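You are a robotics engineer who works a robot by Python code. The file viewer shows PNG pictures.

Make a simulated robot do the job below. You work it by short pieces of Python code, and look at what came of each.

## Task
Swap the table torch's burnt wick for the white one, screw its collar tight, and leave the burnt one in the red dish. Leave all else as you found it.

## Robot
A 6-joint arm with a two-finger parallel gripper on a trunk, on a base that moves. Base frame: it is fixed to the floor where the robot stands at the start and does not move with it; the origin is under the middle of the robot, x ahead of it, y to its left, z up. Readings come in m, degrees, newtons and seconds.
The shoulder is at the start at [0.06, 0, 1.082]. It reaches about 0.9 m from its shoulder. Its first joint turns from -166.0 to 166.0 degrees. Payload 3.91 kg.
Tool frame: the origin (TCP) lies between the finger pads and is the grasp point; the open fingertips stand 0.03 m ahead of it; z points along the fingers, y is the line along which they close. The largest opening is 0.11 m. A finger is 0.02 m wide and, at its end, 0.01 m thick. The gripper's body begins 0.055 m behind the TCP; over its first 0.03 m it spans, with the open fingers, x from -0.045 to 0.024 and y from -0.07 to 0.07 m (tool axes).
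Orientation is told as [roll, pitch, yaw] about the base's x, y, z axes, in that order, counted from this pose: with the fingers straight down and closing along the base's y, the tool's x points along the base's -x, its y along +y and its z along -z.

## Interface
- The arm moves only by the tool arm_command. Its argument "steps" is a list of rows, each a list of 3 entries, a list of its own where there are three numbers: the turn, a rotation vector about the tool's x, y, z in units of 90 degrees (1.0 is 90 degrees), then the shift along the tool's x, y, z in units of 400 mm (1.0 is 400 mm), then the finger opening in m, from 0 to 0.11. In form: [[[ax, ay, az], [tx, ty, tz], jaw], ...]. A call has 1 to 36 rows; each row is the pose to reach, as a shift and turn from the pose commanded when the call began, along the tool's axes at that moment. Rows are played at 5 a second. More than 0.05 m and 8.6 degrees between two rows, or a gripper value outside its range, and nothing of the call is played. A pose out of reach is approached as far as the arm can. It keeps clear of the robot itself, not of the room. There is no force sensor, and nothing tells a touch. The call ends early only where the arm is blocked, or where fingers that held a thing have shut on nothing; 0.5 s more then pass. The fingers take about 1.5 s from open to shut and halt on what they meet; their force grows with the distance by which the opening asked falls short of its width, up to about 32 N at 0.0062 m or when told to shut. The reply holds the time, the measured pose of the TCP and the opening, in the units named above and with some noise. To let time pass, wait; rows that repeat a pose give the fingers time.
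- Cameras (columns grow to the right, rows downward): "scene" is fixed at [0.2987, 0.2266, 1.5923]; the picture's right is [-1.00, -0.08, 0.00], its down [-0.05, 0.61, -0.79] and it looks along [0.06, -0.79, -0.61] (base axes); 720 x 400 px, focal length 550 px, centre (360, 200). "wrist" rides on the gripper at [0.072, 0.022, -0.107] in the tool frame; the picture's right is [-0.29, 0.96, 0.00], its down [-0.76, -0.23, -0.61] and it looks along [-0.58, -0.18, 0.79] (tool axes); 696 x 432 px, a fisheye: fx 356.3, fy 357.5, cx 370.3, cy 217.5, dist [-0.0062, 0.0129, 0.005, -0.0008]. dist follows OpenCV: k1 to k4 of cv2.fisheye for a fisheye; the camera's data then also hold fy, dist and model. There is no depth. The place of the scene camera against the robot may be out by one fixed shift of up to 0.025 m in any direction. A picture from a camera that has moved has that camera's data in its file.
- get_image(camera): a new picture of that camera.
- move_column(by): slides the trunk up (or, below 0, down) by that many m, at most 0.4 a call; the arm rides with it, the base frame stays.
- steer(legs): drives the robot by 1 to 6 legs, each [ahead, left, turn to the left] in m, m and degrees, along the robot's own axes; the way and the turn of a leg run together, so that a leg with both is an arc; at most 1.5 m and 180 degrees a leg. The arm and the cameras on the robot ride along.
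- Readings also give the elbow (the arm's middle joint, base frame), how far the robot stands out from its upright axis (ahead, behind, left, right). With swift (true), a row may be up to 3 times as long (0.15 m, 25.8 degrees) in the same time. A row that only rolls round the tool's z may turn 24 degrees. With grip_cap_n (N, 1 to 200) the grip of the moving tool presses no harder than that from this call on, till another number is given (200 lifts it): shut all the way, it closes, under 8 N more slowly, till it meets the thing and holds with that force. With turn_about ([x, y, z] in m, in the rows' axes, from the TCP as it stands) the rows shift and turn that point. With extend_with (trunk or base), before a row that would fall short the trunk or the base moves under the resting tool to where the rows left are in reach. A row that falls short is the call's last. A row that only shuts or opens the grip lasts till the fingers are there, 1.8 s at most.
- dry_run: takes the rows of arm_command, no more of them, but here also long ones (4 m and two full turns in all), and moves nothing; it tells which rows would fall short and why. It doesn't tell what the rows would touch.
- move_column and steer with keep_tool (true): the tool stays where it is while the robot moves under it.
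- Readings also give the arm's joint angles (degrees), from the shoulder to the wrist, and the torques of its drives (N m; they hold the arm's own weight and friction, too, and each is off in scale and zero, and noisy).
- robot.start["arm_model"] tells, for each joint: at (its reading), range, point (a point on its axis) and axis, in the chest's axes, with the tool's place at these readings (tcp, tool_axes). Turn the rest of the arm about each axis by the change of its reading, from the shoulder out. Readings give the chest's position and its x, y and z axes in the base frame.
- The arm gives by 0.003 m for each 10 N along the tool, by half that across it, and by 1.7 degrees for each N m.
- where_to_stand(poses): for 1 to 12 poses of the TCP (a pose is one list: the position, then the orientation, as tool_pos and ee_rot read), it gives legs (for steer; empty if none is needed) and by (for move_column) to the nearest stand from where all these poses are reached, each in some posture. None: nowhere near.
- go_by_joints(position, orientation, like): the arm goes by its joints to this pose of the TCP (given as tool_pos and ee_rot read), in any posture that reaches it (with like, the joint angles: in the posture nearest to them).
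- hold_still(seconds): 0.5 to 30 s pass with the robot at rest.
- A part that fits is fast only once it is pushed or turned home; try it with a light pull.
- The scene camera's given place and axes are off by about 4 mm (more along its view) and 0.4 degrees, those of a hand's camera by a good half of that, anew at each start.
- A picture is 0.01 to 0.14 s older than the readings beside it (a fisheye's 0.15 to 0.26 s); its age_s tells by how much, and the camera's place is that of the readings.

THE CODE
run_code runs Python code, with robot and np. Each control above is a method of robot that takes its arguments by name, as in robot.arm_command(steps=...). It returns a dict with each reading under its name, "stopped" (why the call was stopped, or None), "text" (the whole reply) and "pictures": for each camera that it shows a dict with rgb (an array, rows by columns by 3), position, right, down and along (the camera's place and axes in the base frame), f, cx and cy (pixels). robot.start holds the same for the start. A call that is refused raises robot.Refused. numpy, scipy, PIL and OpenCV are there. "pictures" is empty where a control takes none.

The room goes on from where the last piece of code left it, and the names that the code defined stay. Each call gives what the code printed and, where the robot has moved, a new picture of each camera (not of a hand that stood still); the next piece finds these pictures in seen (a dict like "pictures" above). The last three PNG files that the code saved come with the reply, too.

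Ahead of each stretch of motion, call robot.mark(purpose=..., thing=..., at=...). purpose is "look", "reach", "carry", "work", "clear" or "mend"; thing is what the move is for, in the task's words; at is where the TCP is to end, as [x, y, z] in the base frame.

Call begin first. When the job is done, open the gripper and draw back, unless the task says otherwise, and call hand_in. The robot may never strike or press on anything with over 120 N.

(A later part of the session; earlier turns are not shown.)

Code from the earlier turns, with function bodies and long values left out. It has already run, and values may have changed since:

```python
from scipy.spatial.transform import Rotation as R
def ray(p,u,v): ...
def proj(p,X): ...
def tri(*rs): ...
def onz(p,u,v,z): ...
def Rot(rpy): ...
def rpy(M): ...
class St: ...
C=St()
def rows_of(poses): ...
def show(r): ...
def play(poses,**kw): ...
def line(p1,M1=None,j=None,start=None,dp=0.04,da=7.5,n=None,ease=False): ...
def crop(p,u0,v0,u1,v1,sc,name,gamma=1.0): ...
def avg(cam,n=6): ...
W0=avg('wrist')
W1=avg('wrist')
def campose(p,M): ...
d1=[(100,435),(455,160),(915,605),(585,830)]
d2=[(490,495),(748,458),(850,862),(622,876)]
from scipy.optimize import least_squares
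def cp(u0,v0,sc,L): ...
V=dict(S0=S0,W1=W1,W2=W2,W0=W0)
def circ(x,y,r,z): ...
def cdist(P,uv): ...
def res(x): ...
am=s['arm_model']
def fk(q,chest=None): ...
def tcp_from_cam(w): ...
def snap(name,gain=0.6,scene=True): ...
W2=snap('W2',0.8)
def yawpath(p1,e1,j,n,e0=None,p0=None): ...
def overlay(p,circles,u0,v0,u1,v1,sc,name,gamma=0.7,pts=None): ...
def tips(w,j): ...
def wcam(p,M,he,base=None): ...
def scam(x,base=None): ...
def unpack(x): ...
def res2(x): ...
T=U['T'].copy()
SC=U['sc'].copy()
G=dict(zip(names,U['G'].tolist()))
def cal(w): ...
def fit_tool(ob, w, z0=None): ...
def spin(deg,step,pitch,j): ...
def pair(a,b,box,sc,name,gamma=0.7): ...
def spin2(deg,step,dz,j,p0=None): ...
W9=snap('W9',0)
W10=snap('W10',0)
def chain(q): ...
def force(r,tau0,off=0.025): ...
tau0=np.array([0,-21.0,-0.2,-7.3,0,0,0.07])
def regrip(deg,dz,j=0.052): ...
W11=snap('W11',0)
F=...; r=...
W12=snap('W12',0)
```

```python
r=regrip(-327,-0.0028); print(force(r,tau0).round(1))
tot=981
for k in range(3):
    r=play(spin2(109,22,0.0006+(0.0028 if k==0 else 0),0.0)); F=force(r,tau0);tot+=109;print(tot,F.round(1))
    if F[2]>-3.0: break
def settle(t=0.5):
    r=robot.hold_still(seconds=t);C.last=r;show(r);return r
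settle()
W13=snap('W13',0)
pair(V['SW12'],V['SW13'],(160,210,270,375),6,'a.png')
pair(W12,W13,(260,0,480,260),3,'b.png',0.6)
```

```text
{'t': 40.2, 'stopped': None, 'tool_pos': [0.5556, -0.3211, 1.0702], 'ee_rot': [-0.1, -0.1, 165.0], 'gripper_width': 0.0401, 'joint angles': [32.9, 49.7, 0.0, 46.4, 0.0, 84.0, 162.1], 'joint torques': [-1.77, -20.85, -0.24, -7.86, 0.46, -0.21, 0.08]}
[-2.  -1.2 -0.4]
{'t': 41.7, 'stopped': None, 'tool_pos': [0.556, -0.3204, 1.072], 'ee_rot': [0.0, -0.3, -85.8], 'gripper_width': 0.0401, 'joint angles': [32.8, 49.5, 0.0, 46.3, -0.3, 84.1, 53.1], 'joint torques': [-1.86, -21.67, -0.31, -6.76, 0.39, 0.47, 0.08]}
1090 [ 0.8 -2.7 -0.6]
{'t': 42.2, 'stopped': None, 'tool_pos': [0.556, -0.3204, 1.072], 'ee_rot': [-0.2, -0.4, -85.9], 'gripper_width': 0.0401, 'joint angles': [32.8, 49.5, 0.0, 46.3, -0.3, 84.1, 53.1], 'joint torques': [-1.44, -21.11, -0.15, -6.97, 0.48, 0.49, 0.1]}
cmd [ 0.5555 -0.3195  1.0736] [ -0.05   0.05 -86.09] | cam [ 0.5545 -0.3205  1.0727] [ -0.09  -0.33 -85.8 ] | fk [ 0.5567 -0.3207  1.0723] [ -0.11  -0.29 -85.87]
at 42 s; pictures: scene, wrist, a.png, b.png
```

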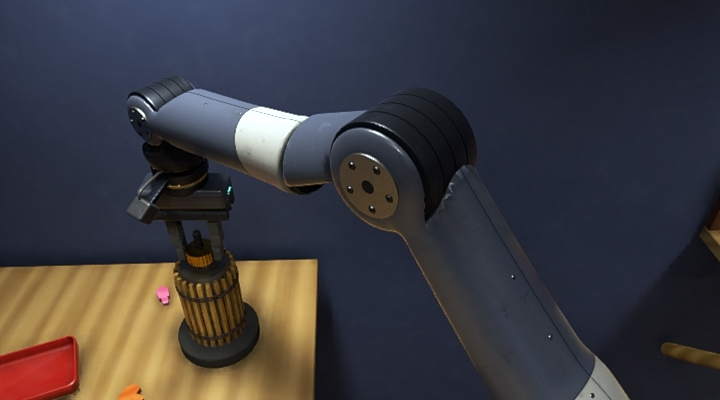

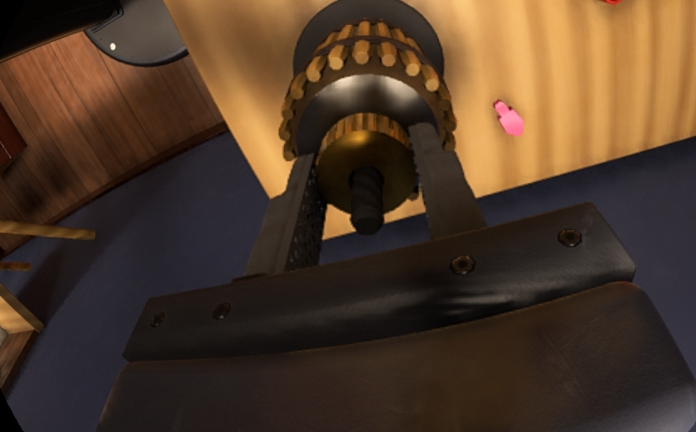

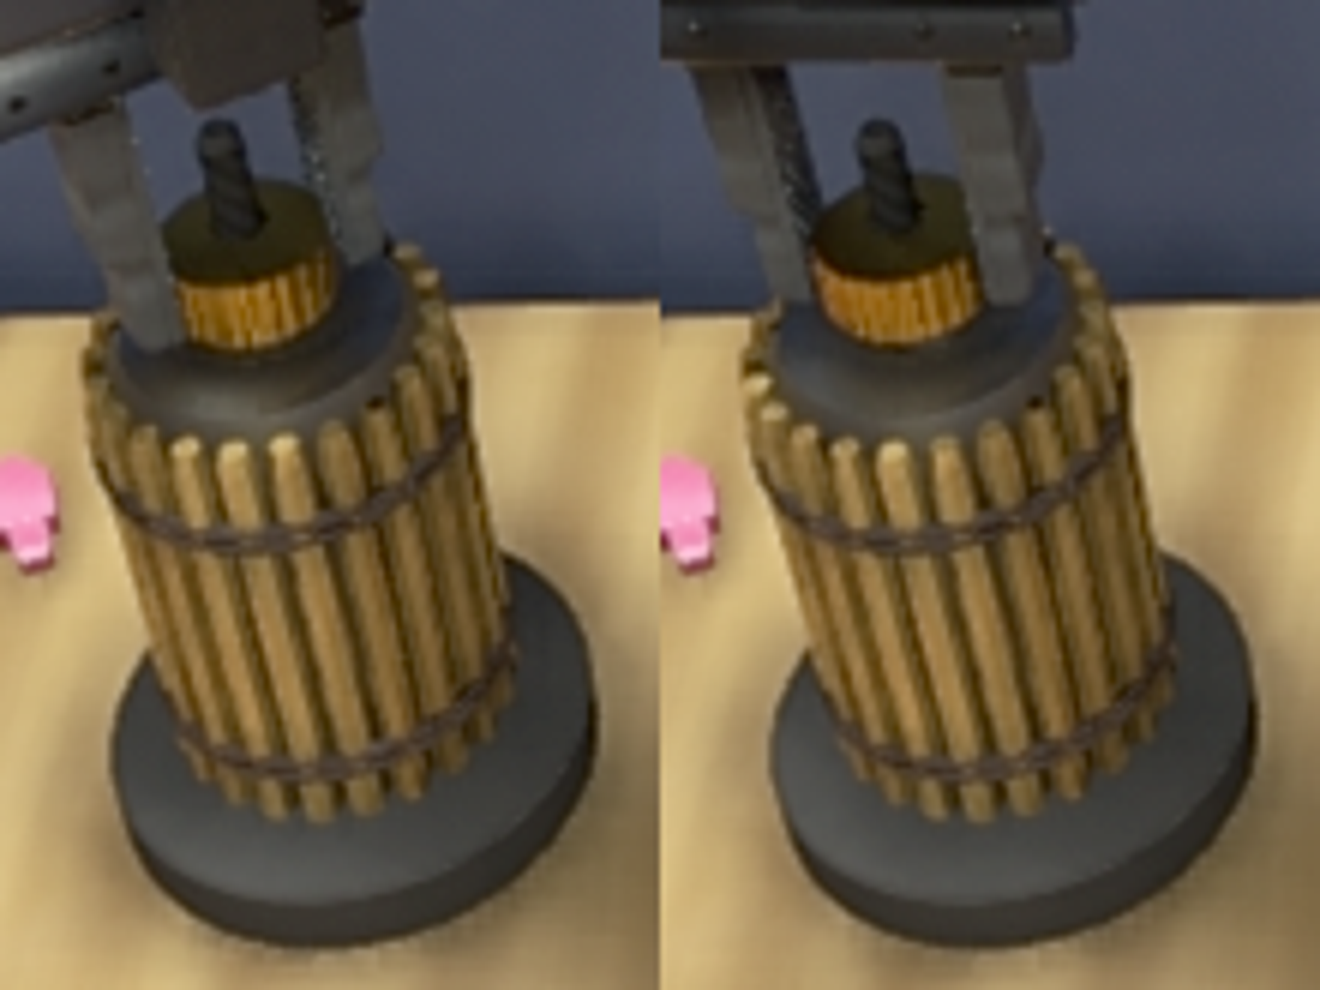

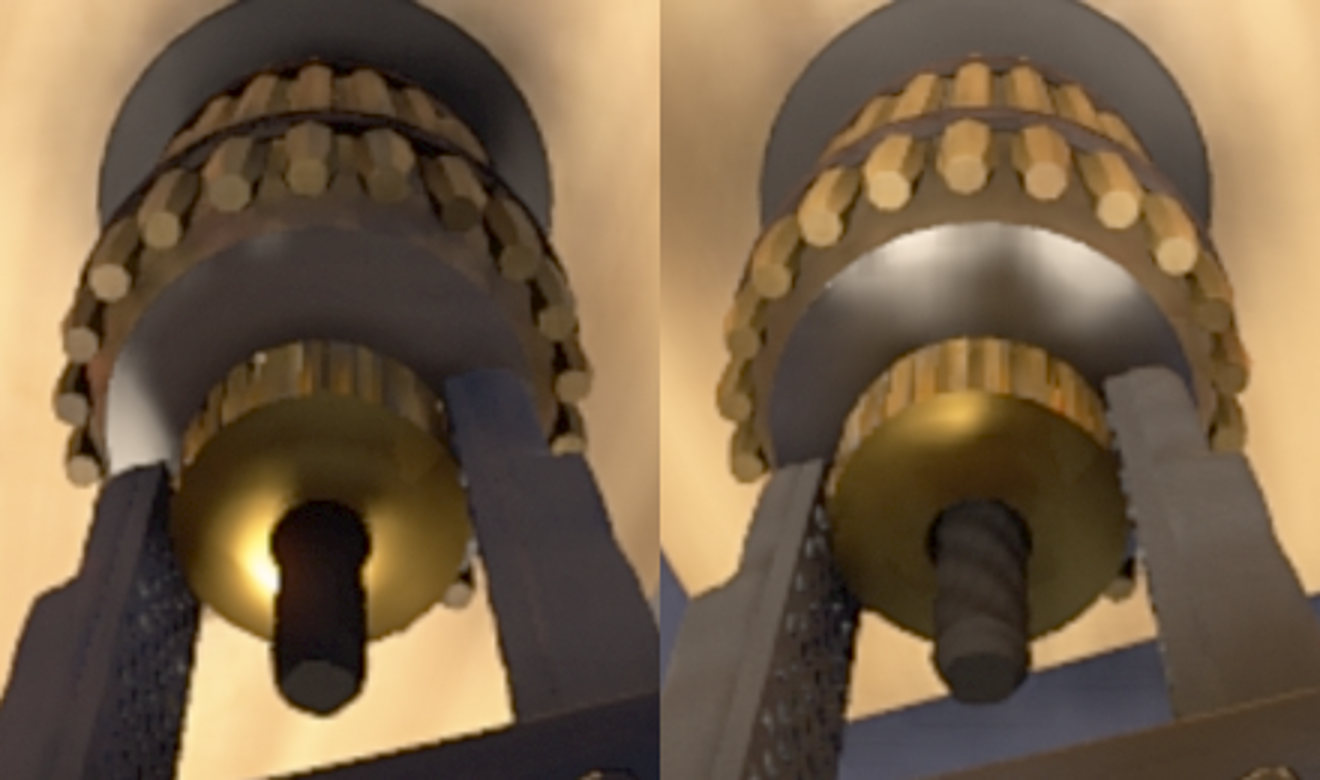

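```python
CP=np.array([0.475,-0.11])
print(onz(cal(V['W1']),452,36,0.857),onz(cal(V['W5']),225,162,0.86))
robot.mark(purpose="carry",thing="torch's collar",at=[CP[0],CP[1],0.89])
Rfree=C.R.copy()
p=np.array([0.5557,-0.3204,C.p[2]+0.004])
r=play(line(p,n=1));F=force(r,tau0);print(F.round(1))
if F[2]>-5:
    r=play(line(p+[0,0,0.06],n=5));print(force(r,tau0).round(1))
    TC=C.p[:2].copy()
settle()
W14=snap('W14',0)
pair(V['SW13'],V['SW14'],(150,180,270,345),6,'a.png')
crop(W14,240,0,500,260,4,'b.png',0.6)
```

```text
[ 0.5567 -0.1495  0.857 ] [ 0.5563 -0.1429  0.86  ]
{'t': 42.7, 'stopped': None, 'tool_pos': [0.5564, -0.3215, 1.0761], 'ee_rot': [-0.3, -0.3, -85.9], 'gripper_width': 0.0401, 'joint angles': [32.9, 49.5, 0.0, 45.5, -0.2, 85.0, 53.0], 'joint torques': [-0.07, -20.53, -0.08, -7.93, -0.02, 0.17, 0.06]}
[ 0.5 -0.2 -1.3]
{'t': 44.0, 'stopped': None, 'tool_pos': [0.5553, -0.3202, 1.1371], 'ee_rot': [-0.3, -0.3, -85.9], 'gripper_width': 0.0401, 'joint angles': [32.8, 48.2, 0.0, 37.4, -0.2, 94.4, 53.0], 'joint torques': [-0.51, -21.66, -0.06, -7.44, 0.07, 0.18, 0.12]}
[ 0.5 -0.7 -1. ]
{'t': 44.5, 'stopped': None, 'tool_pos': [0.5554, -0.3201, 1.1368], 'ee_rot': [-0.3, -0.3, -85.9], 'gripper_width': 0.0401, 'joint angles': [32.8, 48.2, 0.0, 37.4, -0.2, 94.4, 53.0], 'joint torques': [-0.11, -20.82, 0.03, -7.64, 0.04, -0.01, 0.11]}
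cmd [ 0.5557 -0.3204  1.1376] [ -0.05   0.05 -86.09] | cam [ 0.5533 -0.3201  1.1369] [ -0.12  -0.19 -85.89] | fk [ 0.5566 -0.32    1.1378] [ -0.13  -0.15 -85.82]
at 45 s; pictures: scene, wrist, a.png, b.png
```

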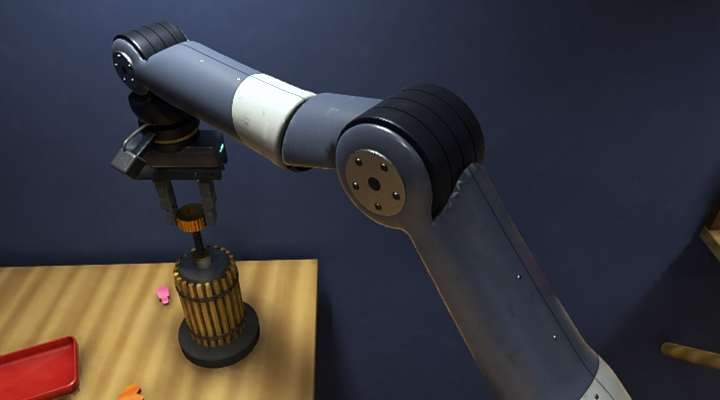

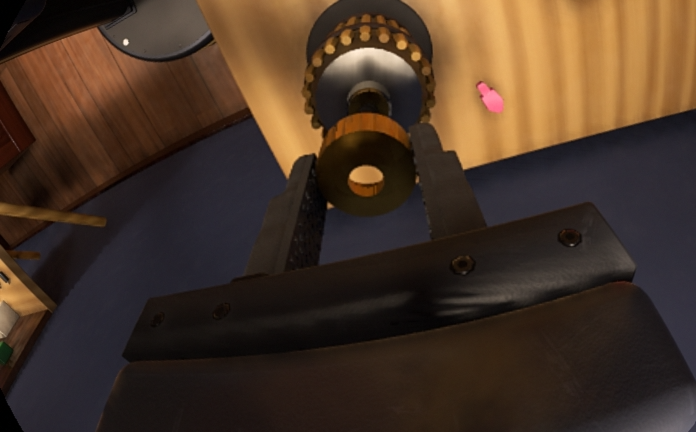

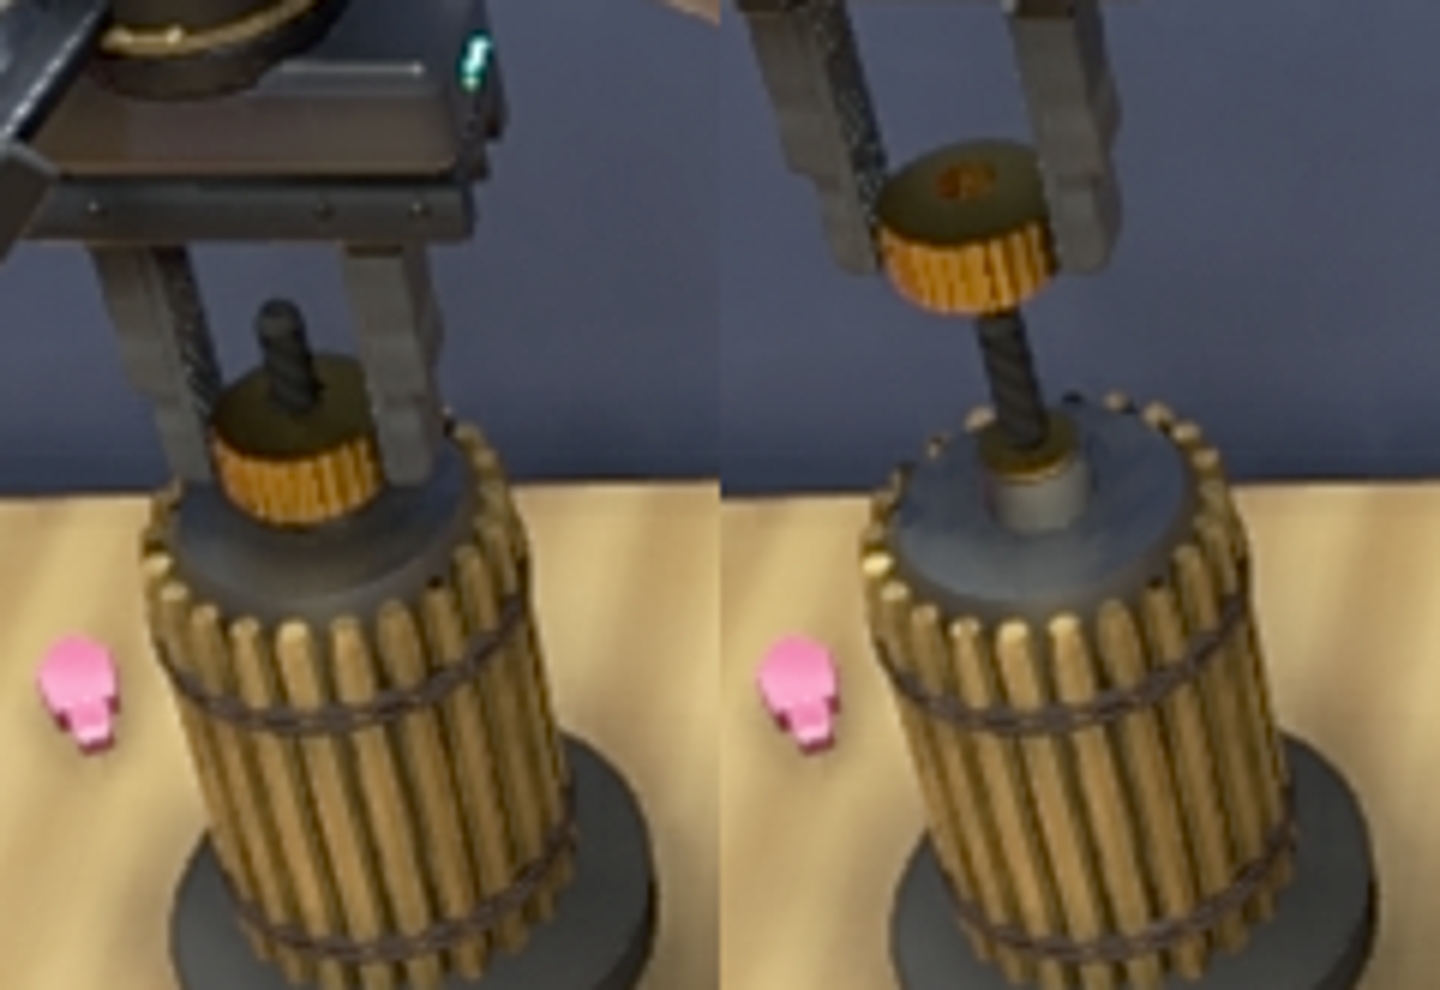

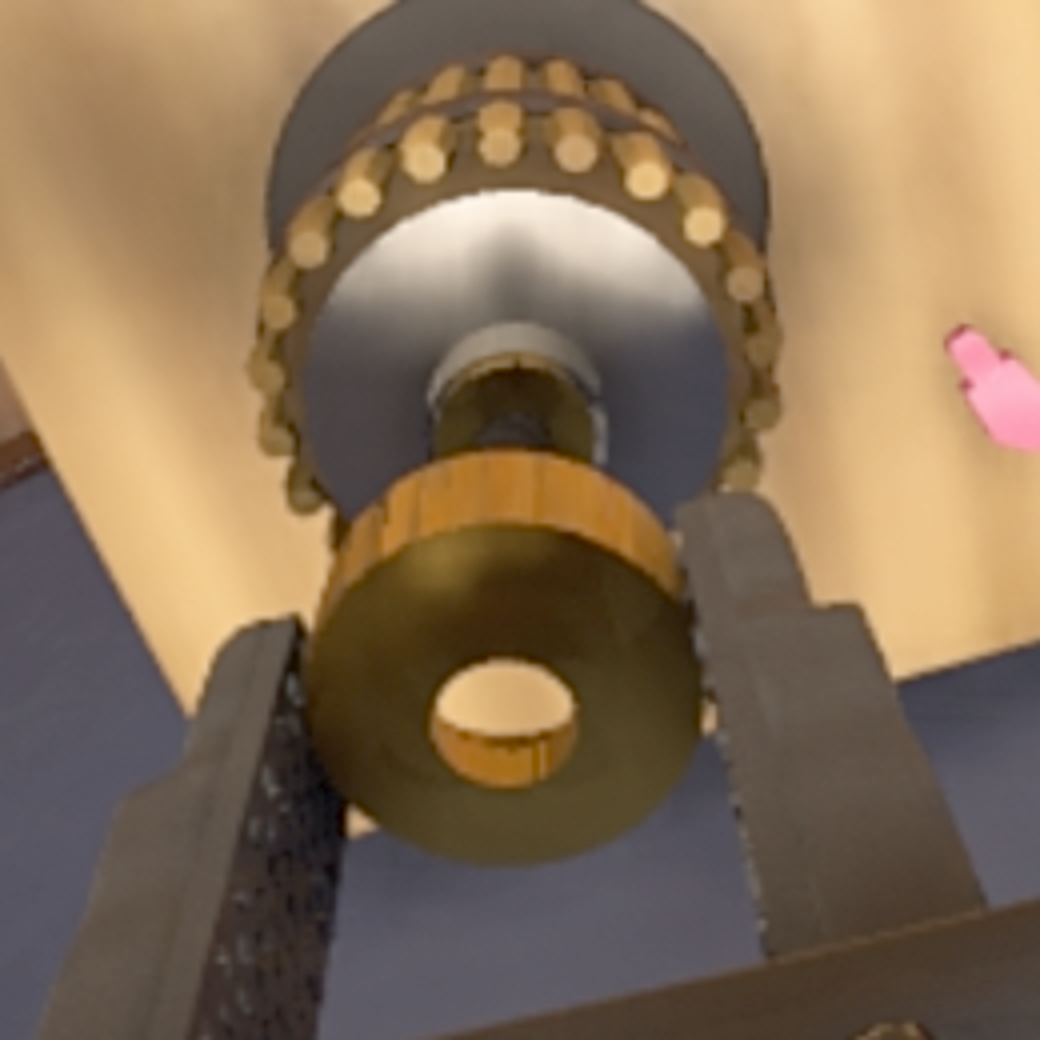

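```python
def bez(ctrl,n,ease=True):
    ctrl=np.array(ctrl,float);from math import comb
    t=np.linspace(0,1,400);m=len(ctrl)-1
    B=sum(comb(m,i)*(t**i*(1-t)**(m-i))[:,None]*ctrl[i] for i in range(m+1))
    L=np.r_[0,np.cumsum(np.linalg.norm(np.diff(B,axis=0),axis=1))]
    w=np.ones(n)
    if ease and n>=5: w[0]=0.45;w[1]=0.85;w[-1]=0.35;w[-2]=0.7
    sN=np.cumsum(w)/w.sum()
    return np.array([[np.interp(a*L[-1],L,B[:,k]) for k in range(3)] for a in sN]),sN
pts_,sN=bez([C.p,[0.49,-0.15,1.15],[*CP,1.08],[*CP,0.899]],12)
print(np.linalg.norm(np.diff(pts_,axis=0),axis=1).max())
r=play([(p,C.R,0.0) for p in pts_]); r=settle(); tauT=np.array(r['joint torques'])
W15=snap('W15',0)
crop(W15,0,0,696,432,2,'b.png',0.8)
```

```text
0.03813603024143191
{'t': 47.3, 'stopped': None, 'tool_pos': [0.4749, -0.1098, 0.8988], 'ee_rot': [-0.2, -0.3, -85.9], 'gripper_width': 0.0401, 'joint angles': [14.7, 42.4, 0.0, 94.9, -0.3, 42.7, 71.4], 'joint torques': [0.04, -16.63, -0.2, -4.28, 0.03, 0.09, 0.06]}
{'t': 47.8, 'stopped': None, 'tool_pos': [0.4749, -0.1098, 0.8993], 'ee_rot': [-0.2, -0.3, -85.9], 'gripper_width': 0.0401, 'joint angles': [14.7, 42.4, 0.0, 94.9, -0.3, 42.8, 71.4], 'joint torques': [-0.15, -16.32, -0.24, -4.64, 0.01, 0.15, 0.09]}
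cmd [ 0.475 -0.11   0.899] [ -0.05   0.05 -86.09] | cam [ 0.4742 -0.1099  0.8986] [ -0.15  -0.16 -85.81] | fk [ 0.475  -0.1096  0.8988] [ -0.17  -0.15 -85.88]
at 48 s; pictures: scene, wrist, b.png
```

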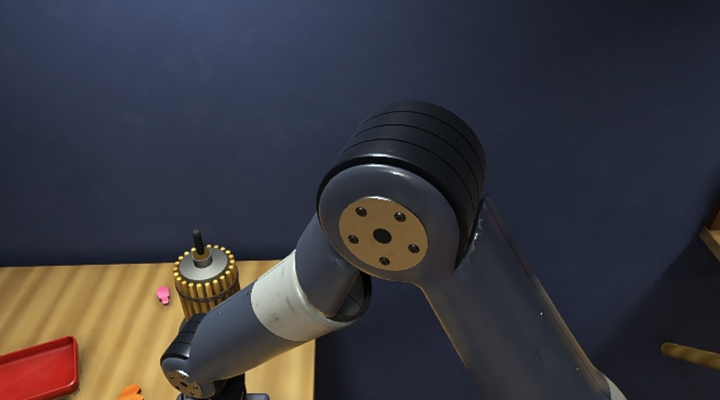

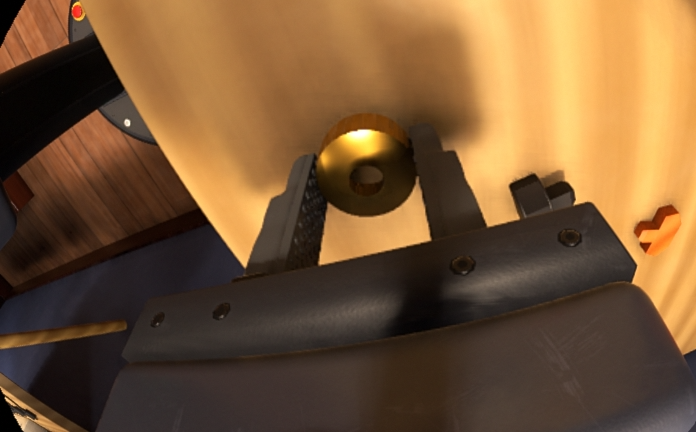

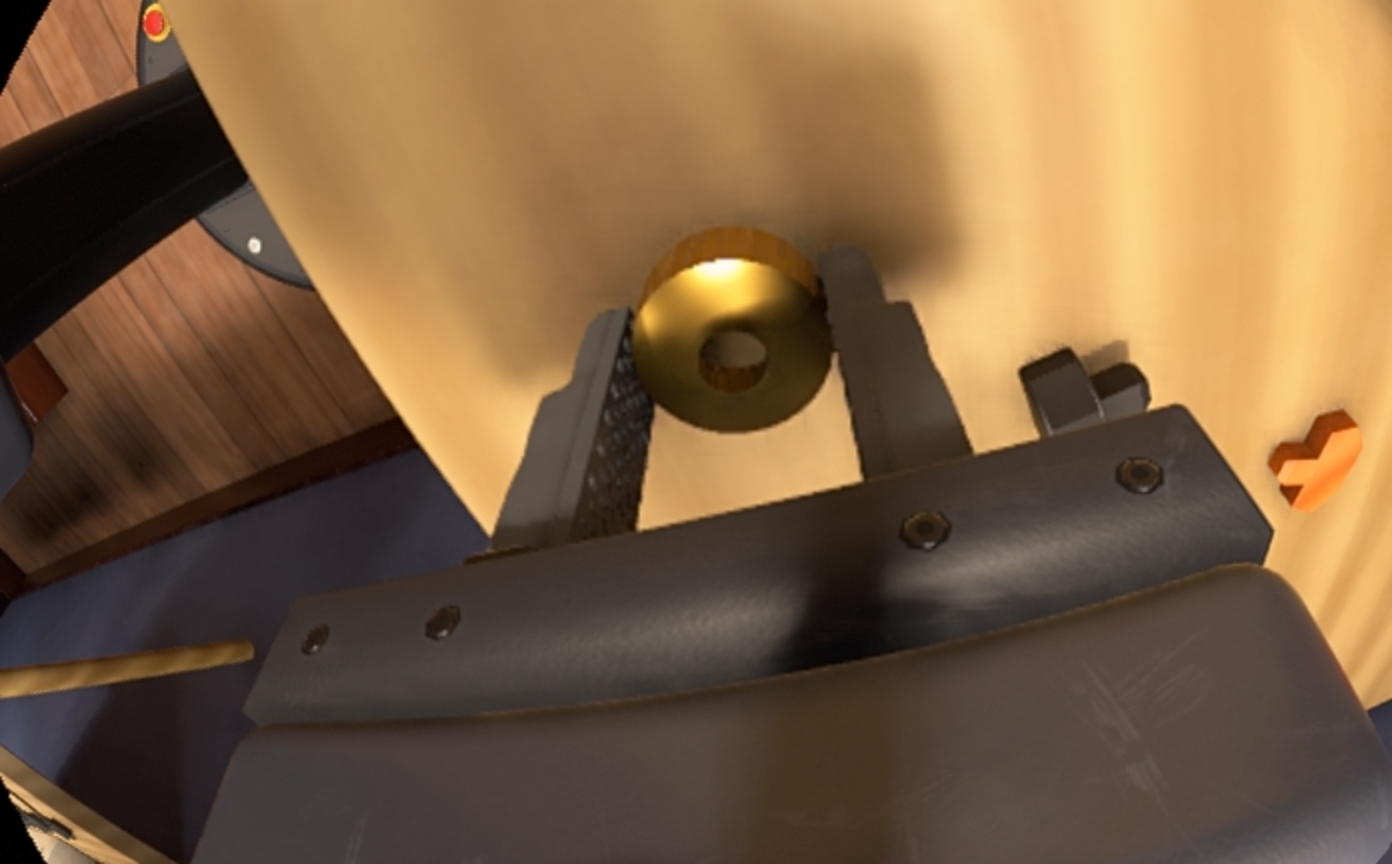

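```python
def edge_h(im,v,u0,u1):
    g=im[v,u0:u1,1].astype(float);d=np.abs(np.diff(g));i=np.argmax(d);w=d[i-2:i+3];return (u0+1+(np.arange(i-2,i+3)*w).sum()/w.sum(),v+0.5)
def edge_v(im,u,v0,v1):
    g=im[v0:v1,u,1].astype(float);d=np.abs(np.diff(g));i=np.argmax(d);w=d[i-2:i+3];return (u+0.5,v0+1+(np.arange(i-2,i+3)*w).sum()/w.sum())
E=[(W15,edge_h(W15['rgb'],v,u-12,u+12)) for u,v in ((105,55),(155,143),(230,247))]+[(W14,edge_h(W14['rgb'],v,u-12,u+12)) for u,v in ((208,25),(240,90),(280,163))]+[(W0,edge_v(W0['rgb'],u,v-10,v+10)) for u,v in ((320,225),(400,197),(480,169),(600,128))]
def rs(x): return [ (lambda X:X[0]-x[0]-x[1]*X[1])(onz(cal(w),*uv,x[2])) for w,uv in E]
g=least_squares(rs,[0.36,-0.12,0.856]);print(g.x,np.round(g.fun,4))
```

```text
[ 0.363  -0.1167  0.8598] [-0.     -0.0002 -0.0005  0.0001  0.0007  0.0001 -0.0001 -0.0004 -0.0002
  0.0004]
at 48 s; pictures: none, as the robot has not moved
```

```python
for z in (0.8925,0.8905,0.8885,0.8865):
    r=play(line([*CP,z],n=1));F=force(r,tauT);print(z,F.round(1))
    if F[2]>2.0: break
```

```text
{'t': 48.3, 'stopped': None, 'tool_pos': [0.4748, -0.1101, 0.8918], 'ee_rot': [-0.3, -0.3, -85.9], 'gripper_width': 0.0401, 'joint angles': [14.9, 43.3, 0.0, 94.9, -0.3, 41.9, 71.2], 'joint torques': [-0.34, -16.87, -0.15, -4.16, -0.03, 0.02, 0.17]}
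0.8925 [-0.2  0.2  1.3]
{'t': 48.8, 'stopped': None, 'tool_pos': [0.475, -0.1101, 0.8913], 'ee_rot': [-0.1, -0.2, -86.0], 'gripper_width': 0.0401, 'joint angles': [14.9, 43.4, 0.0, 94.9, -0.2, 41.7, 71.2], 'joint torques': [0.07, -14.32, -0.09, -3.76, 0.06, 0.28, 0.02]}
0.8905 [ 0.4 -0.3  3.7]
at 49 s; pictures: scene, wrist
```

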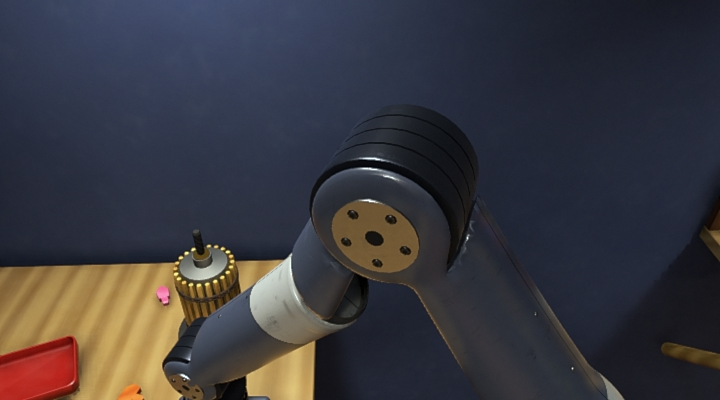

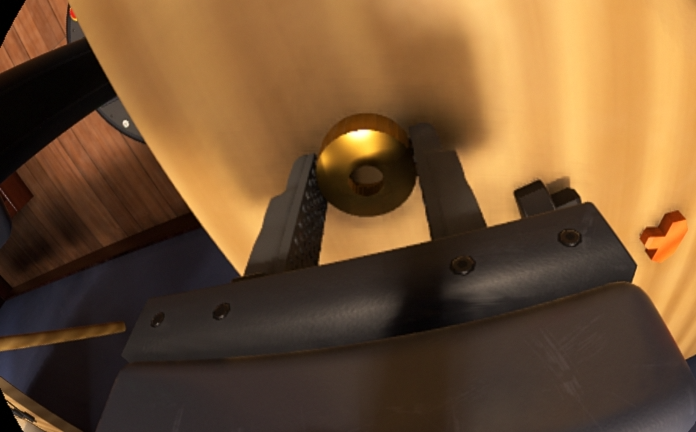

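```python
CPpose=(C.p.copy(),C.R.copy()); Wcol=avg('wrist',4)
ZT=0.858
for z in (0.874,):
    for w,L in ((W1,cp(390,130,9,d1)),(W2,cp(60,0,5,d2)),(W9,[(550,180),(585,106),(688,150),(653,214)]),(W10,[(125,29),(150,124),(48,149),(19,74)])):
        X=np.array([onz(cal(w),*uv,z) for uv in L]);print(X[:,:2].round(3).tolist(),X.mean(0))
    print(onz(scam(SC),75,336,z),onz(scam(SC),77,383,z))
def ik(p,M,q0,chest=(0.001,0,1.082)):
    idx=[0,1,3,4,5,6]
    def rs(x):
        q=np.zeros(7);q[idx]=x;pp,MM=fk(q,chest);return np.r_[(pp-p)*1000,R.from_matrix(M.T@MM).as_rotvec()*300]
    g=least_squares(rs,np.array(q0)[idx]);q=np.zeros(7);q[idx]=g.x;return q,np.linalg.norm(g.fun)
az=-86;Mg=Rot([0,-55,az]);Gp=np.array([*TC,1.070])
DC=np.array([0.836,-0.207]);azp=15;u=np.array([np.cos(np.radians(azp)),np.sin(np.radians(azp))])
Gd=np.array([*(DC-0.048*u),ZT+0.02])
q=C.last['joint angles']
for g_,e in [(Gp,[0,-55,az]),(Gp+[0,0,0.12],[0,-55,az])]+[((1-t)*(Gp+[0,0,0.12])+t*(Gd+[0,0,0.08]),[0,-55+85*t,az+(azp-180-az)*t]) for t in (0.25,.5,.75,1)]+[(Gd,[0,30,azp-180])]:
    M=Rot(e);q,err=ik(g_-0.02*M[:,2],M,q);ch,_,_=chain(q);print(g_,q.round(0),round(err,2),'wrist',ch[5][0]+[0,0,1.082],'elbow',ch[3][0]+[0,0,1.082])
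```

```text
[[0.791, -0.288], [0.745, -0.206], [0.9, -0.121], [0.949, -0.205]] [ 0.8463 -0.2051  0.874 ]
[[0.788, -0.285], [0.739, -0.201], [0.9, -0.117], [0.948, -0.203]] [ 0.8437 -0.2014  0.874 ]
[[0.775, -0.272], [0.73, -0.194], [0.891, -0.097], [0.947, -0.181]] [ 0.8358 -0.1858  0.874 ]
[[0.786, -0.281], [0.74, -0.191], [0.896, -0.105], [0.943, -0.195]] [ 0.8415 -0.1933  0.874 ]
[ 0.7841 -0.2886  0.874 ] [ 0.7389 -0.2052  0.874 ]
[ 0.5557 -0.3204  1.07  ] [ 16.  41.   0.  76. -63.  60. 103.] 0.0 wrist [ 0.5419 -0.1366  1.1991] elbow [ 0.2665 -0.0585  1.3779]
[ 0.5557 -0.3204  1.19  ] [ 16.  33.   0.  66. -56.  68.  86.] 0.0 wrist [ 0.5418 -0.1366  1.3191] elbow [ 0.2275 -0.0475  1.4034]
[ 0.6142 -0.2952  1.132 ] [ 17.  54.   0.  32. -34.  93.  87.] 0.0 wrist [ 0.6471 -0.1749  1.3191] elbow [ 0.3238 -0.0786  1.3226]
[ 0.6727 -0.2699  1.074 ] [ 20.  77.   0. -10. -13. 114. 100.] 7.83 wrist [ 0.6913 -0.227   1.2918] elbow [ 0.3883 -0.1181  1.1911]
[ 0.7312 -0.2447  1.016 ] [ 22.  82.   0. -10.   8. 102. 125.] 7.15 wrist [ 0.6941 -0.261   1.2368] elbow [ 0.3897 -0.1357  1.1625]
[ 0.7896 -0.2194  0.958 ] [ 22. 105.   0. -44.  17.  94. 148.] 0.0 wrist [ 0.6799 -0.2486  1.1528] elbow [ 0.3937 -0.1338  1.0159]
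[ 0.7896 -0.2194  0.878 ] [ 22. 113.   0. -46.  17.  89. 147.] 0.0 wrist [ 0.6799 -0.2486  1.0728] elbow [ 0.3823 -0.1292  0.9678]
at 49 s; pictures: none, as the robot has not moved
```

```python
from scipy.spatial.transform import Slerp
def slerp(M0,M1,t): return M0@R.from_rotvec(R.from_matrix(M0.T@M1).as_rotvec()*t).as_matrix()
def chk(P):
    ps=[C.p]+[p[0] for p in P];Ms=[C.R]+[p[1] for p in P]
    print('max step',max(np.linalg.norm(b-a) for a,b in zip(ps,ps[1:])).round(4),max(np.degrees(R.from_matrix(a.T@b).magnitude()) for a,b in zip(Ms,Ms[1:])).round(1),len(P),robot.dry_run(steps=rows_of(P))['text'])
robot.mark(purpose="clear",thing="torch's collar",at=[*CP,0.93])
r=play([(C.p,C.R,0.056),(C.p+[0,0,0.012],C.R,0.056),(C.p+[0,0,0.04],C.R,0.056)])
pre=Gp-0.055*Mg[:,2]
pts_,sN=bez([C.p,[0.48,-0.12,1.08],Gp-0.16*Mg[:,2],pre],10)
P=[(p,slerp(C.R,Mg,min(1,t*1.1)),0.056 if t<0.2 else 0.036) for p,t in zip(pts_,sN)]
chk(P)
robot.mark(purpose="reach",thing="burnt wick",at=(Gp-0.02*Mg[:,2]).tolist())
r=play(P);settle();W16=snap('W16',0.5)
cs=[circ(*T,*G[k]) for k in ('bam','can','top')]+[circ(*T,0.0115,1.046)]
overlay(cal(W16),cs,260,20,480,240,5,'b.png',pts=tips(W16,0.036))
overlay(scam(SC,V['SW16']),cs,150,190,250,300,9,'a.png',pts=tips(W16,0.036))
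```

```text
{'t': 50.1, 'stopped': None, 'tool_pos': [0.4754, -0.1096, 0.9295], 'ee_rot': [-0.1, -0.2, -86.0], 'gripper_width': 0.056, 'joint angles': [14.7, 38.4, 0.0, 94.5, -0.2, 47.1, 71.3], 'joint torques': [0.33, -14.94, -0.13, -4.98, 0.02, 0.15, 0.05]}
max step 0.0373 7.3 10 every row is in reach
{'t': 52.5, 'stopped': None, 'tool_pos': [0.552, -0.2762, 1.1001], 'ee_rot': [0.1, -54.9, -86.0], 'gripper_width': 0.0358, 'joint angles': [12.8, 37.9, 0.0, 77.1, -61.7, 62.7, 102.8], 'joint torques': [0.25, -17.1, 0.06, -7.06, -0.8, 0.21, 0.01]}
{'t': 53.0, 'stopped': None, 'tool_pos': [0.5519, -0.2761, 1.1003], 'ee_rot': [0.1, -54.9, -86.0], 'gripper_width': 0.0358, 'joint angles': [12.8, 37.9, 0.0, 77.1, -61.7, 62.7, 102.7], 'joint torques': [-0.15, -17.61, -0.02, -6.5, -0.74, 0.33, 0.12]}
cmd [ 0.5526 -0.2755  1.1015] [  0. -55. -86.] | cam [ 0.5508 -0.2758  1.1003] [  0.22 -54.85 -86.14] | fk [ 0.552  -0.2765  1.1004] [  0.11 -54.85 -86.05]
at 53 s; pictures: scene, wrist, b.png, a.png
```

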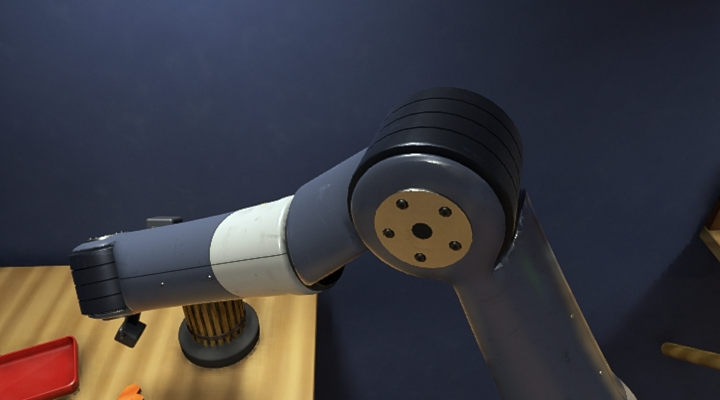

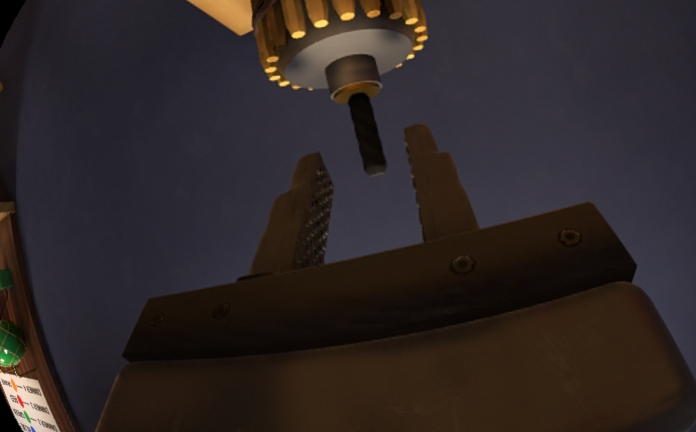

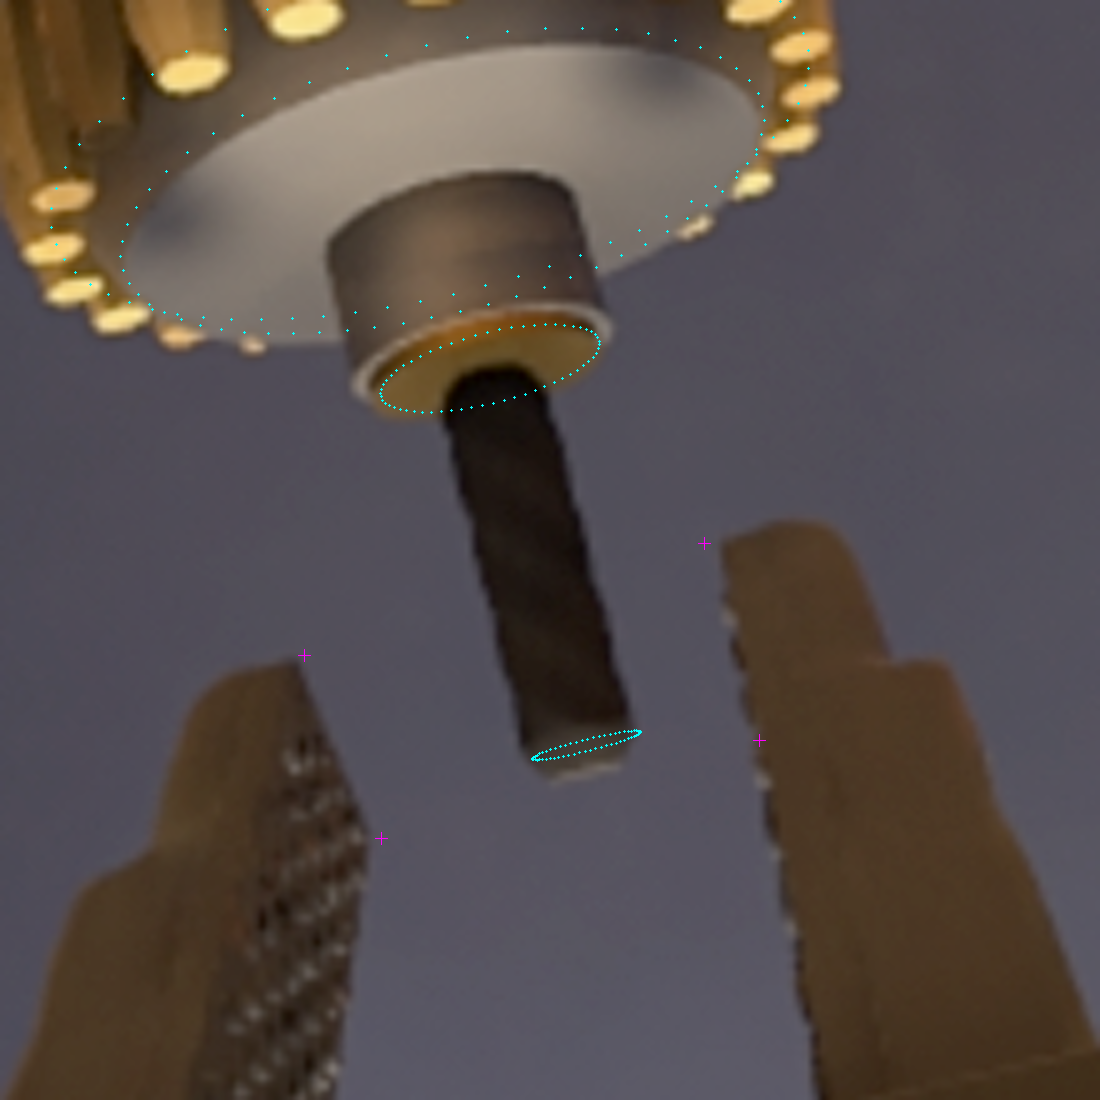

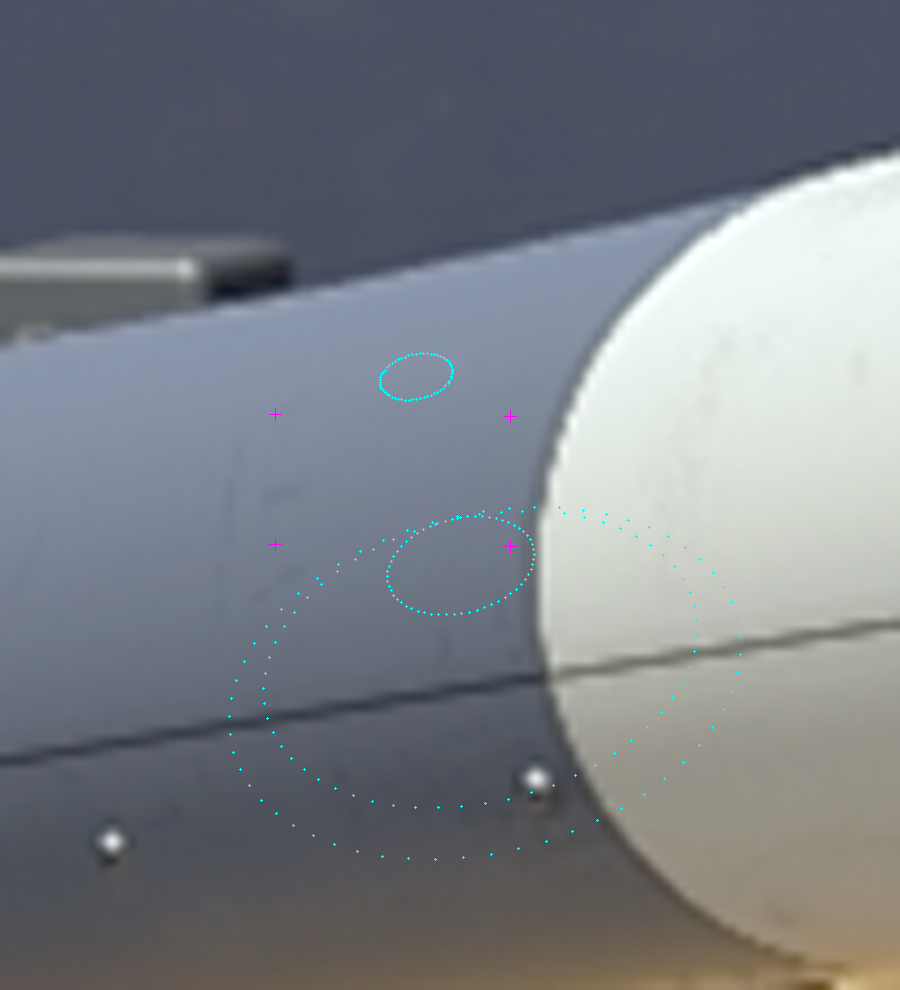

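```python
Gp=np.array([0.5552,-0.3206,1.072]);pg=Gp-0.02*Mg[:,2]
r=play(line(pg,Mg,0.028,n=3)); tg=np.array(r['joint torques'])
r=play([(pg,Mg,0.0)],grip_cap_n=20); print(force(r,tg).round(1))
W17=snap('W17',0,False)
robot.mark(purpose="carry",thing="burnt wick",at=[0.79,-0.215,0.895])
if 0.006<r['gripper_width']<0.014:
    r=play([(pg+[0,0,z],Mg,0.0) for z in (0.006,0.018,0.036,0.058,0.08,0.1,0.115,0.122)]);settle()
W18=snap('W18',0)
pair(W17,W18,(240,0,480,260),3,'b.png',0.6)
```

```text
{'t': 54.0, 'stopped': None, 'tool_pos': [0.555, -0.3042, 1.0834], 'ee_rot': [0.0, -55.3, -86.1], 'gripper_width': 0.028, 'joint angles': [15.8, 40.5, 0.0, 76.2, -63.7, 59.6, 103.3], 'joint torques': [0.06, -17.84, -0.13, -6.44, -0.85, 0.23, 0.09]}
{'t': 55.3, 'stopped': None, 'tool_pos': [0.5548, -0.3043, 1.0834], 'ee_rot': [-0.2, -55.5, -85.9], 'gripper_width': 0.0106, 'joint angles': [15.8, 40.6, 0.0, 76.2, -63.8, 59.7, 103.2], 'joint torques': [-0.17, -16.6, -0.24, -5.55, -0.64, 0.27, 0.14]}
[0.5 0.3 1.7]
cmd [ 0.5541 -0.3043  1.0835] [  0. -55. -86.] | cam [ 0.5518 -0.3039  1.0848] [ -0.1  -55.38 -85.96] | fk [ 0.5538 -0.3049  1.0832] [ -0.28 -55.4  -85.7 ]
{'t': 57.3, 'stopped': None, 'tool_pos': [0.5537, -0.3045, 1.2057], 'ee_rot': [-0.4, -55.4, -85.7], 'gripper_width': 0.0106, 'joint angles': [15.8, 33.0, 0.0, 65.7, -56.1, 68.9, 85.7], 'joint torques': [-0.34, -16.04, -0.21, -7.58, -0.92, 0.05, 0.12]}
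{'t': 57.8, 'stopped': None, 'tool_pos': [0.5539, -0.3044, 1.2054], 'ee_rot': [-0.3, -55.4, -85.7], 'gripper_width': 0.0106, 'joint angles': [15.8, 33.0, 0.0, 65.7, -56.1, 68.9, 85.8], 'joint torques': [-0.07, -16.31, -0.02, -7.48, -0.87, 0.01, 0.09]}
cmd [ 0.5541 -0.3043  1.2055] [  0. -55. -86.] | cam [ 0.552  -0.3036  1.2075] [ -0.31 -55.44 -85.71] | fk [ 0.5538 -0.3049  1.2065] [ -0.32 -55.32 -85.73]
at 58 s; pictures: scene, wrist, b.png
```

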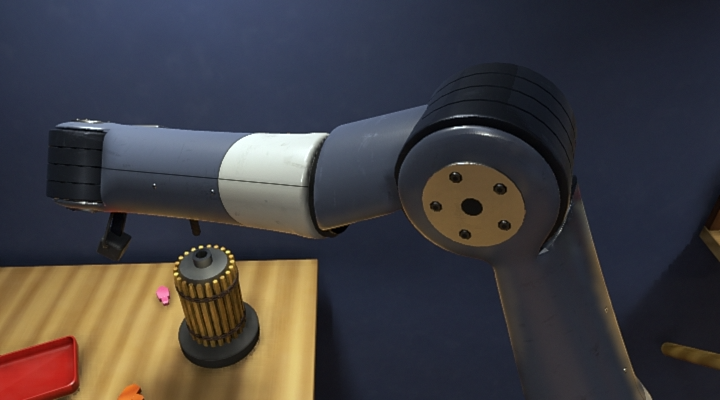

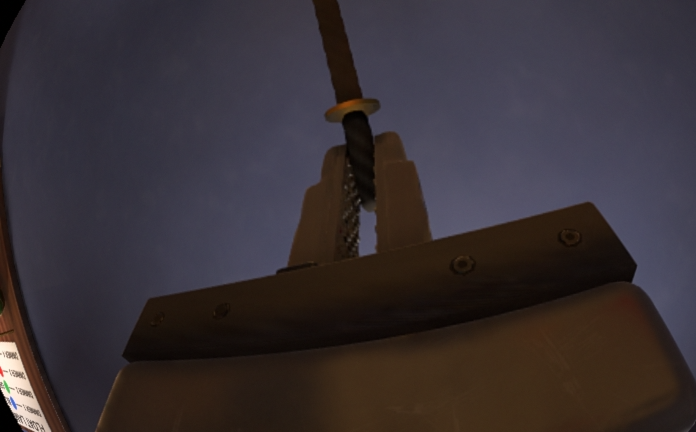

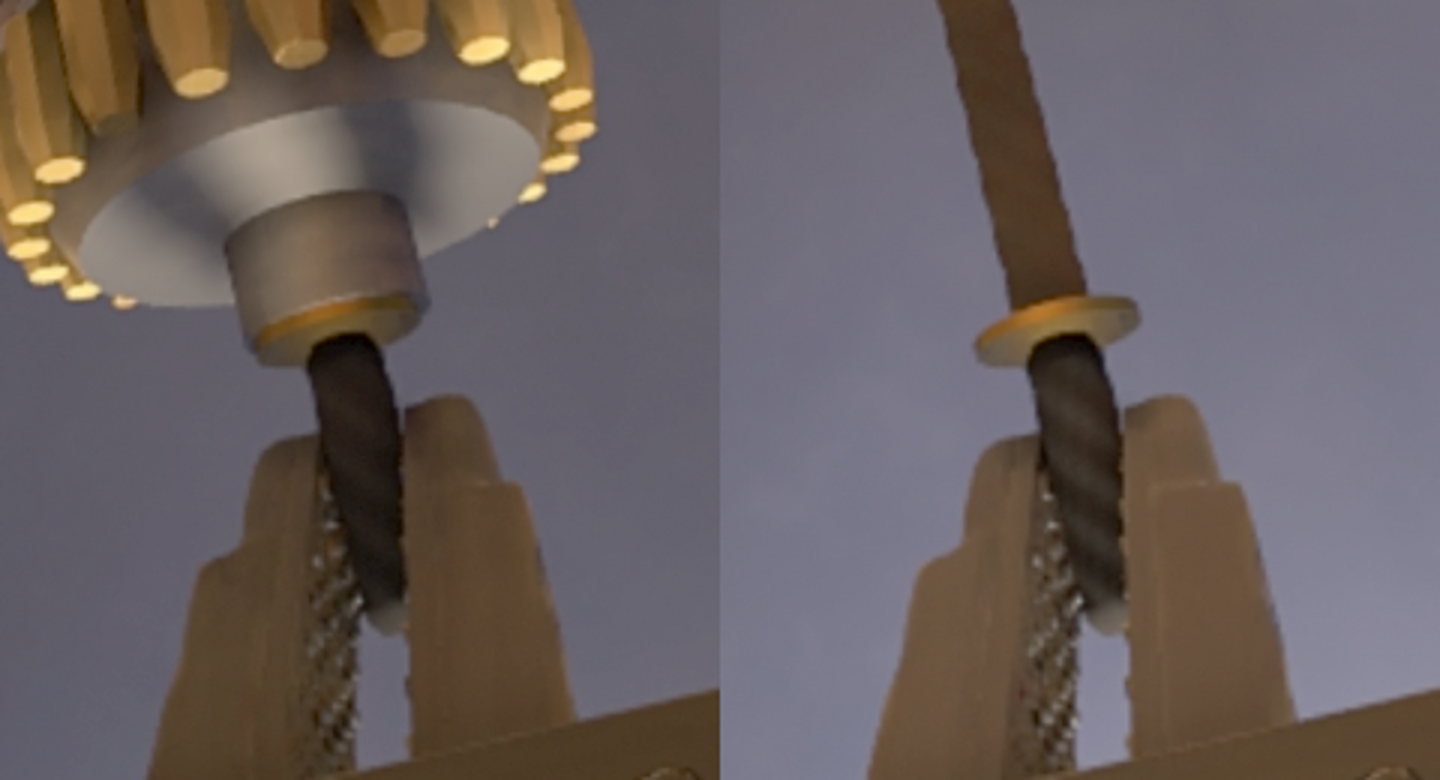

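```python
Sx=scam(SC,V['SW18'])
overlay(Sx,[circ(*T,0.0135,1.0435),circ(*T,0.009,1.0435),circ(*T,0.0055,1.085)],170,210,240,290,12,'a.png',0.6)
def dish_path(DCx,Ltail):
    u=np.array([np.cos(np.radians(azp)),np.sin(np.radians(azp))])
    Gd=np.array([*(DCx-(Ltail-0.016)/2*u),ZT+0.04])
    G0=C.p+0.02*C.R[:,2]
    pts_,sN=bez([G0,[0.56,-0.20,1.19],[0.62,-0.17,1.02],[Gd[0],Gd[1],0.99],Gd],19)
    P=[]
    for g_,t in zip(pts_,sN):
        t=min(1,t/0.97);M=Rot([0,-55+86*t,az+(azp-180-az)*t]);P.append((g_-0.02*M[:,2],M,0.0))
    return P,Gd
wd=Mg.T@np.array([0,0,-1.])
azp=15
P,Gd=dish_path(np.array([0.843,-0.204]),0.108)
q=C.last['joint angles']
def seg_clear(a,b):
    X=a+(b-a)*np.linspace(0,1,30)[:,None];dr=np.maximum(np.linalg.norm(X[:,:2]-T,axis=1)-0.046,0);dz=np.maximum(X[:,2]-1.04,0);return np.hypot(dr,dz).min().round(3)
for p,M,_ in P:
    q,err=ik(p,M,q);ch,_,_=chain(q);wr=ch[5][0]+[0,0,1.082];el=ch[3][0]+[0,0,1.082];g_=p+0.02*M[:,2];tip=g_+0.108*M@wd
    print(q.round(0),round(err,1),'tip',tip.round(3),'forearm',seg_clear(el,wr),'hand',seg_clear(wr,p-0.055*M[:,2]),'wick',seg_clear(g_,tip))
chk(P)
```

```text
[ 15.  34.   0.  64. -53.  72.  86.] 0.0 tip [ 0.556 -0.305  1.085] forearm 0.324 hand 0.2 wick 0.045
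[ 13.  35.   0.  60. -48.  78.  86.] 0.0 tip [ 0.559 -0.275  1.081] forearm 0.335 hand 0.202 wick 0.041
[ 12.  38.   0.  55. -43.  84.  88.] 0.0 tip [ 0.567 -0.244  1.071] forearm 0.342 hand 0.201 wick 0.045
[ 12.  41.   0.  51. -38.  89.  91.] 0.0 tip [ 0.579 -0.216  1.058] forearm 0.343 hand 0.196 wick 0.064
[ 12.  44.   0.  46. -33.  92.  94.] 0.0 tip [ 0.595 -0.193  1.043] forearm 0.338 hand 0.189 wick 0.083
[ 12.  48.   0.  41. -28.  95.  97.] 0.0 tip [ 0.615 -0.174  1.028] forearm 0.329 hand 0.18 wick 0.095
[ 13.  52.   0.  36. -22.  97. 101.] 0.0 tip [ 0.638 -0.16   1.014] forearm 0.317 hand 0.171 wick 0.1
[ 14.  55.   0.  31. -17.  98. 105.] 0.0 tip [ 0.662 -0.15   1.001] forearm 0.302 hand 0.163 wick 0.102
[ 15.  59.   0.  27. -12.  98. 109.] 0.0 tip [ 0.689 -0.143  0.988] forearm 0.284 hand 0.157 wick 0.107
[ 16.  63.   0.  22.  -7.  98. 113.] 0.0 tip [ 0.716 -0.139  0.977] forearm 0.266 hand 0.152 wick 0.117
[ 17.  66.   0.  18.  -2.  96. 117.] 0.0 tip [ 0.745 -0.139  0.967] forearm 0.246 hand 0.15 wick 0.131
[ 18.  69.   0.  15.   2.  94. 121.] 0.0 tip [ 0.773 -0.141  0.958] forearm 0.226 hand 0.15 wick 0.145
[ 19.  72.   0.  13.   6.  91. 125.] 0.0 tip [ 0.801 -0.146  0.95 ] forearm 0.205 hand 0.153 wick 0.16
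[ 20.  74.   0.  12.  10.  86. 128.] 0.0 tip [ 0.829 -0.153  0.942] forearm 0.186 hand 0.157 wick 0.175
[ 21.  76.   0.  13.  13.  79. 131.] 0.0 tip [ 0.854 -0.161  0.933] forearm 0.166 hand 0.156 wick 0.189
[ 21.  76.   0.  16.  17.  71. 134.] 0.0 tip [ 0.877 -0.172  0.924] forearm 0.146 hand 0.149 wick 0.203
[ 21.  77.   0.  21.  20.  61. 135.] 0.0 tip [ 0.895 -0.182  0.912] forearm 0.124 hand 0.134 wick 0.214
[ 21.  77.   0.  24.  22.  55. 135.] 0.0 tip [ 0.902 -0.188  0.899] forearm 0.108 hand 0.12 wick 0.218
[ 21.  78.   0.  24.  22.  54. 134.] 0.0 tip [ 0.903 -0.188  0.89 ] forearm 0.103 hand 0.116 wick 0.219
max step 0.0256 6.9 19 every row is in reach
at 58 s; pictures: scene, wrist, a.png
```

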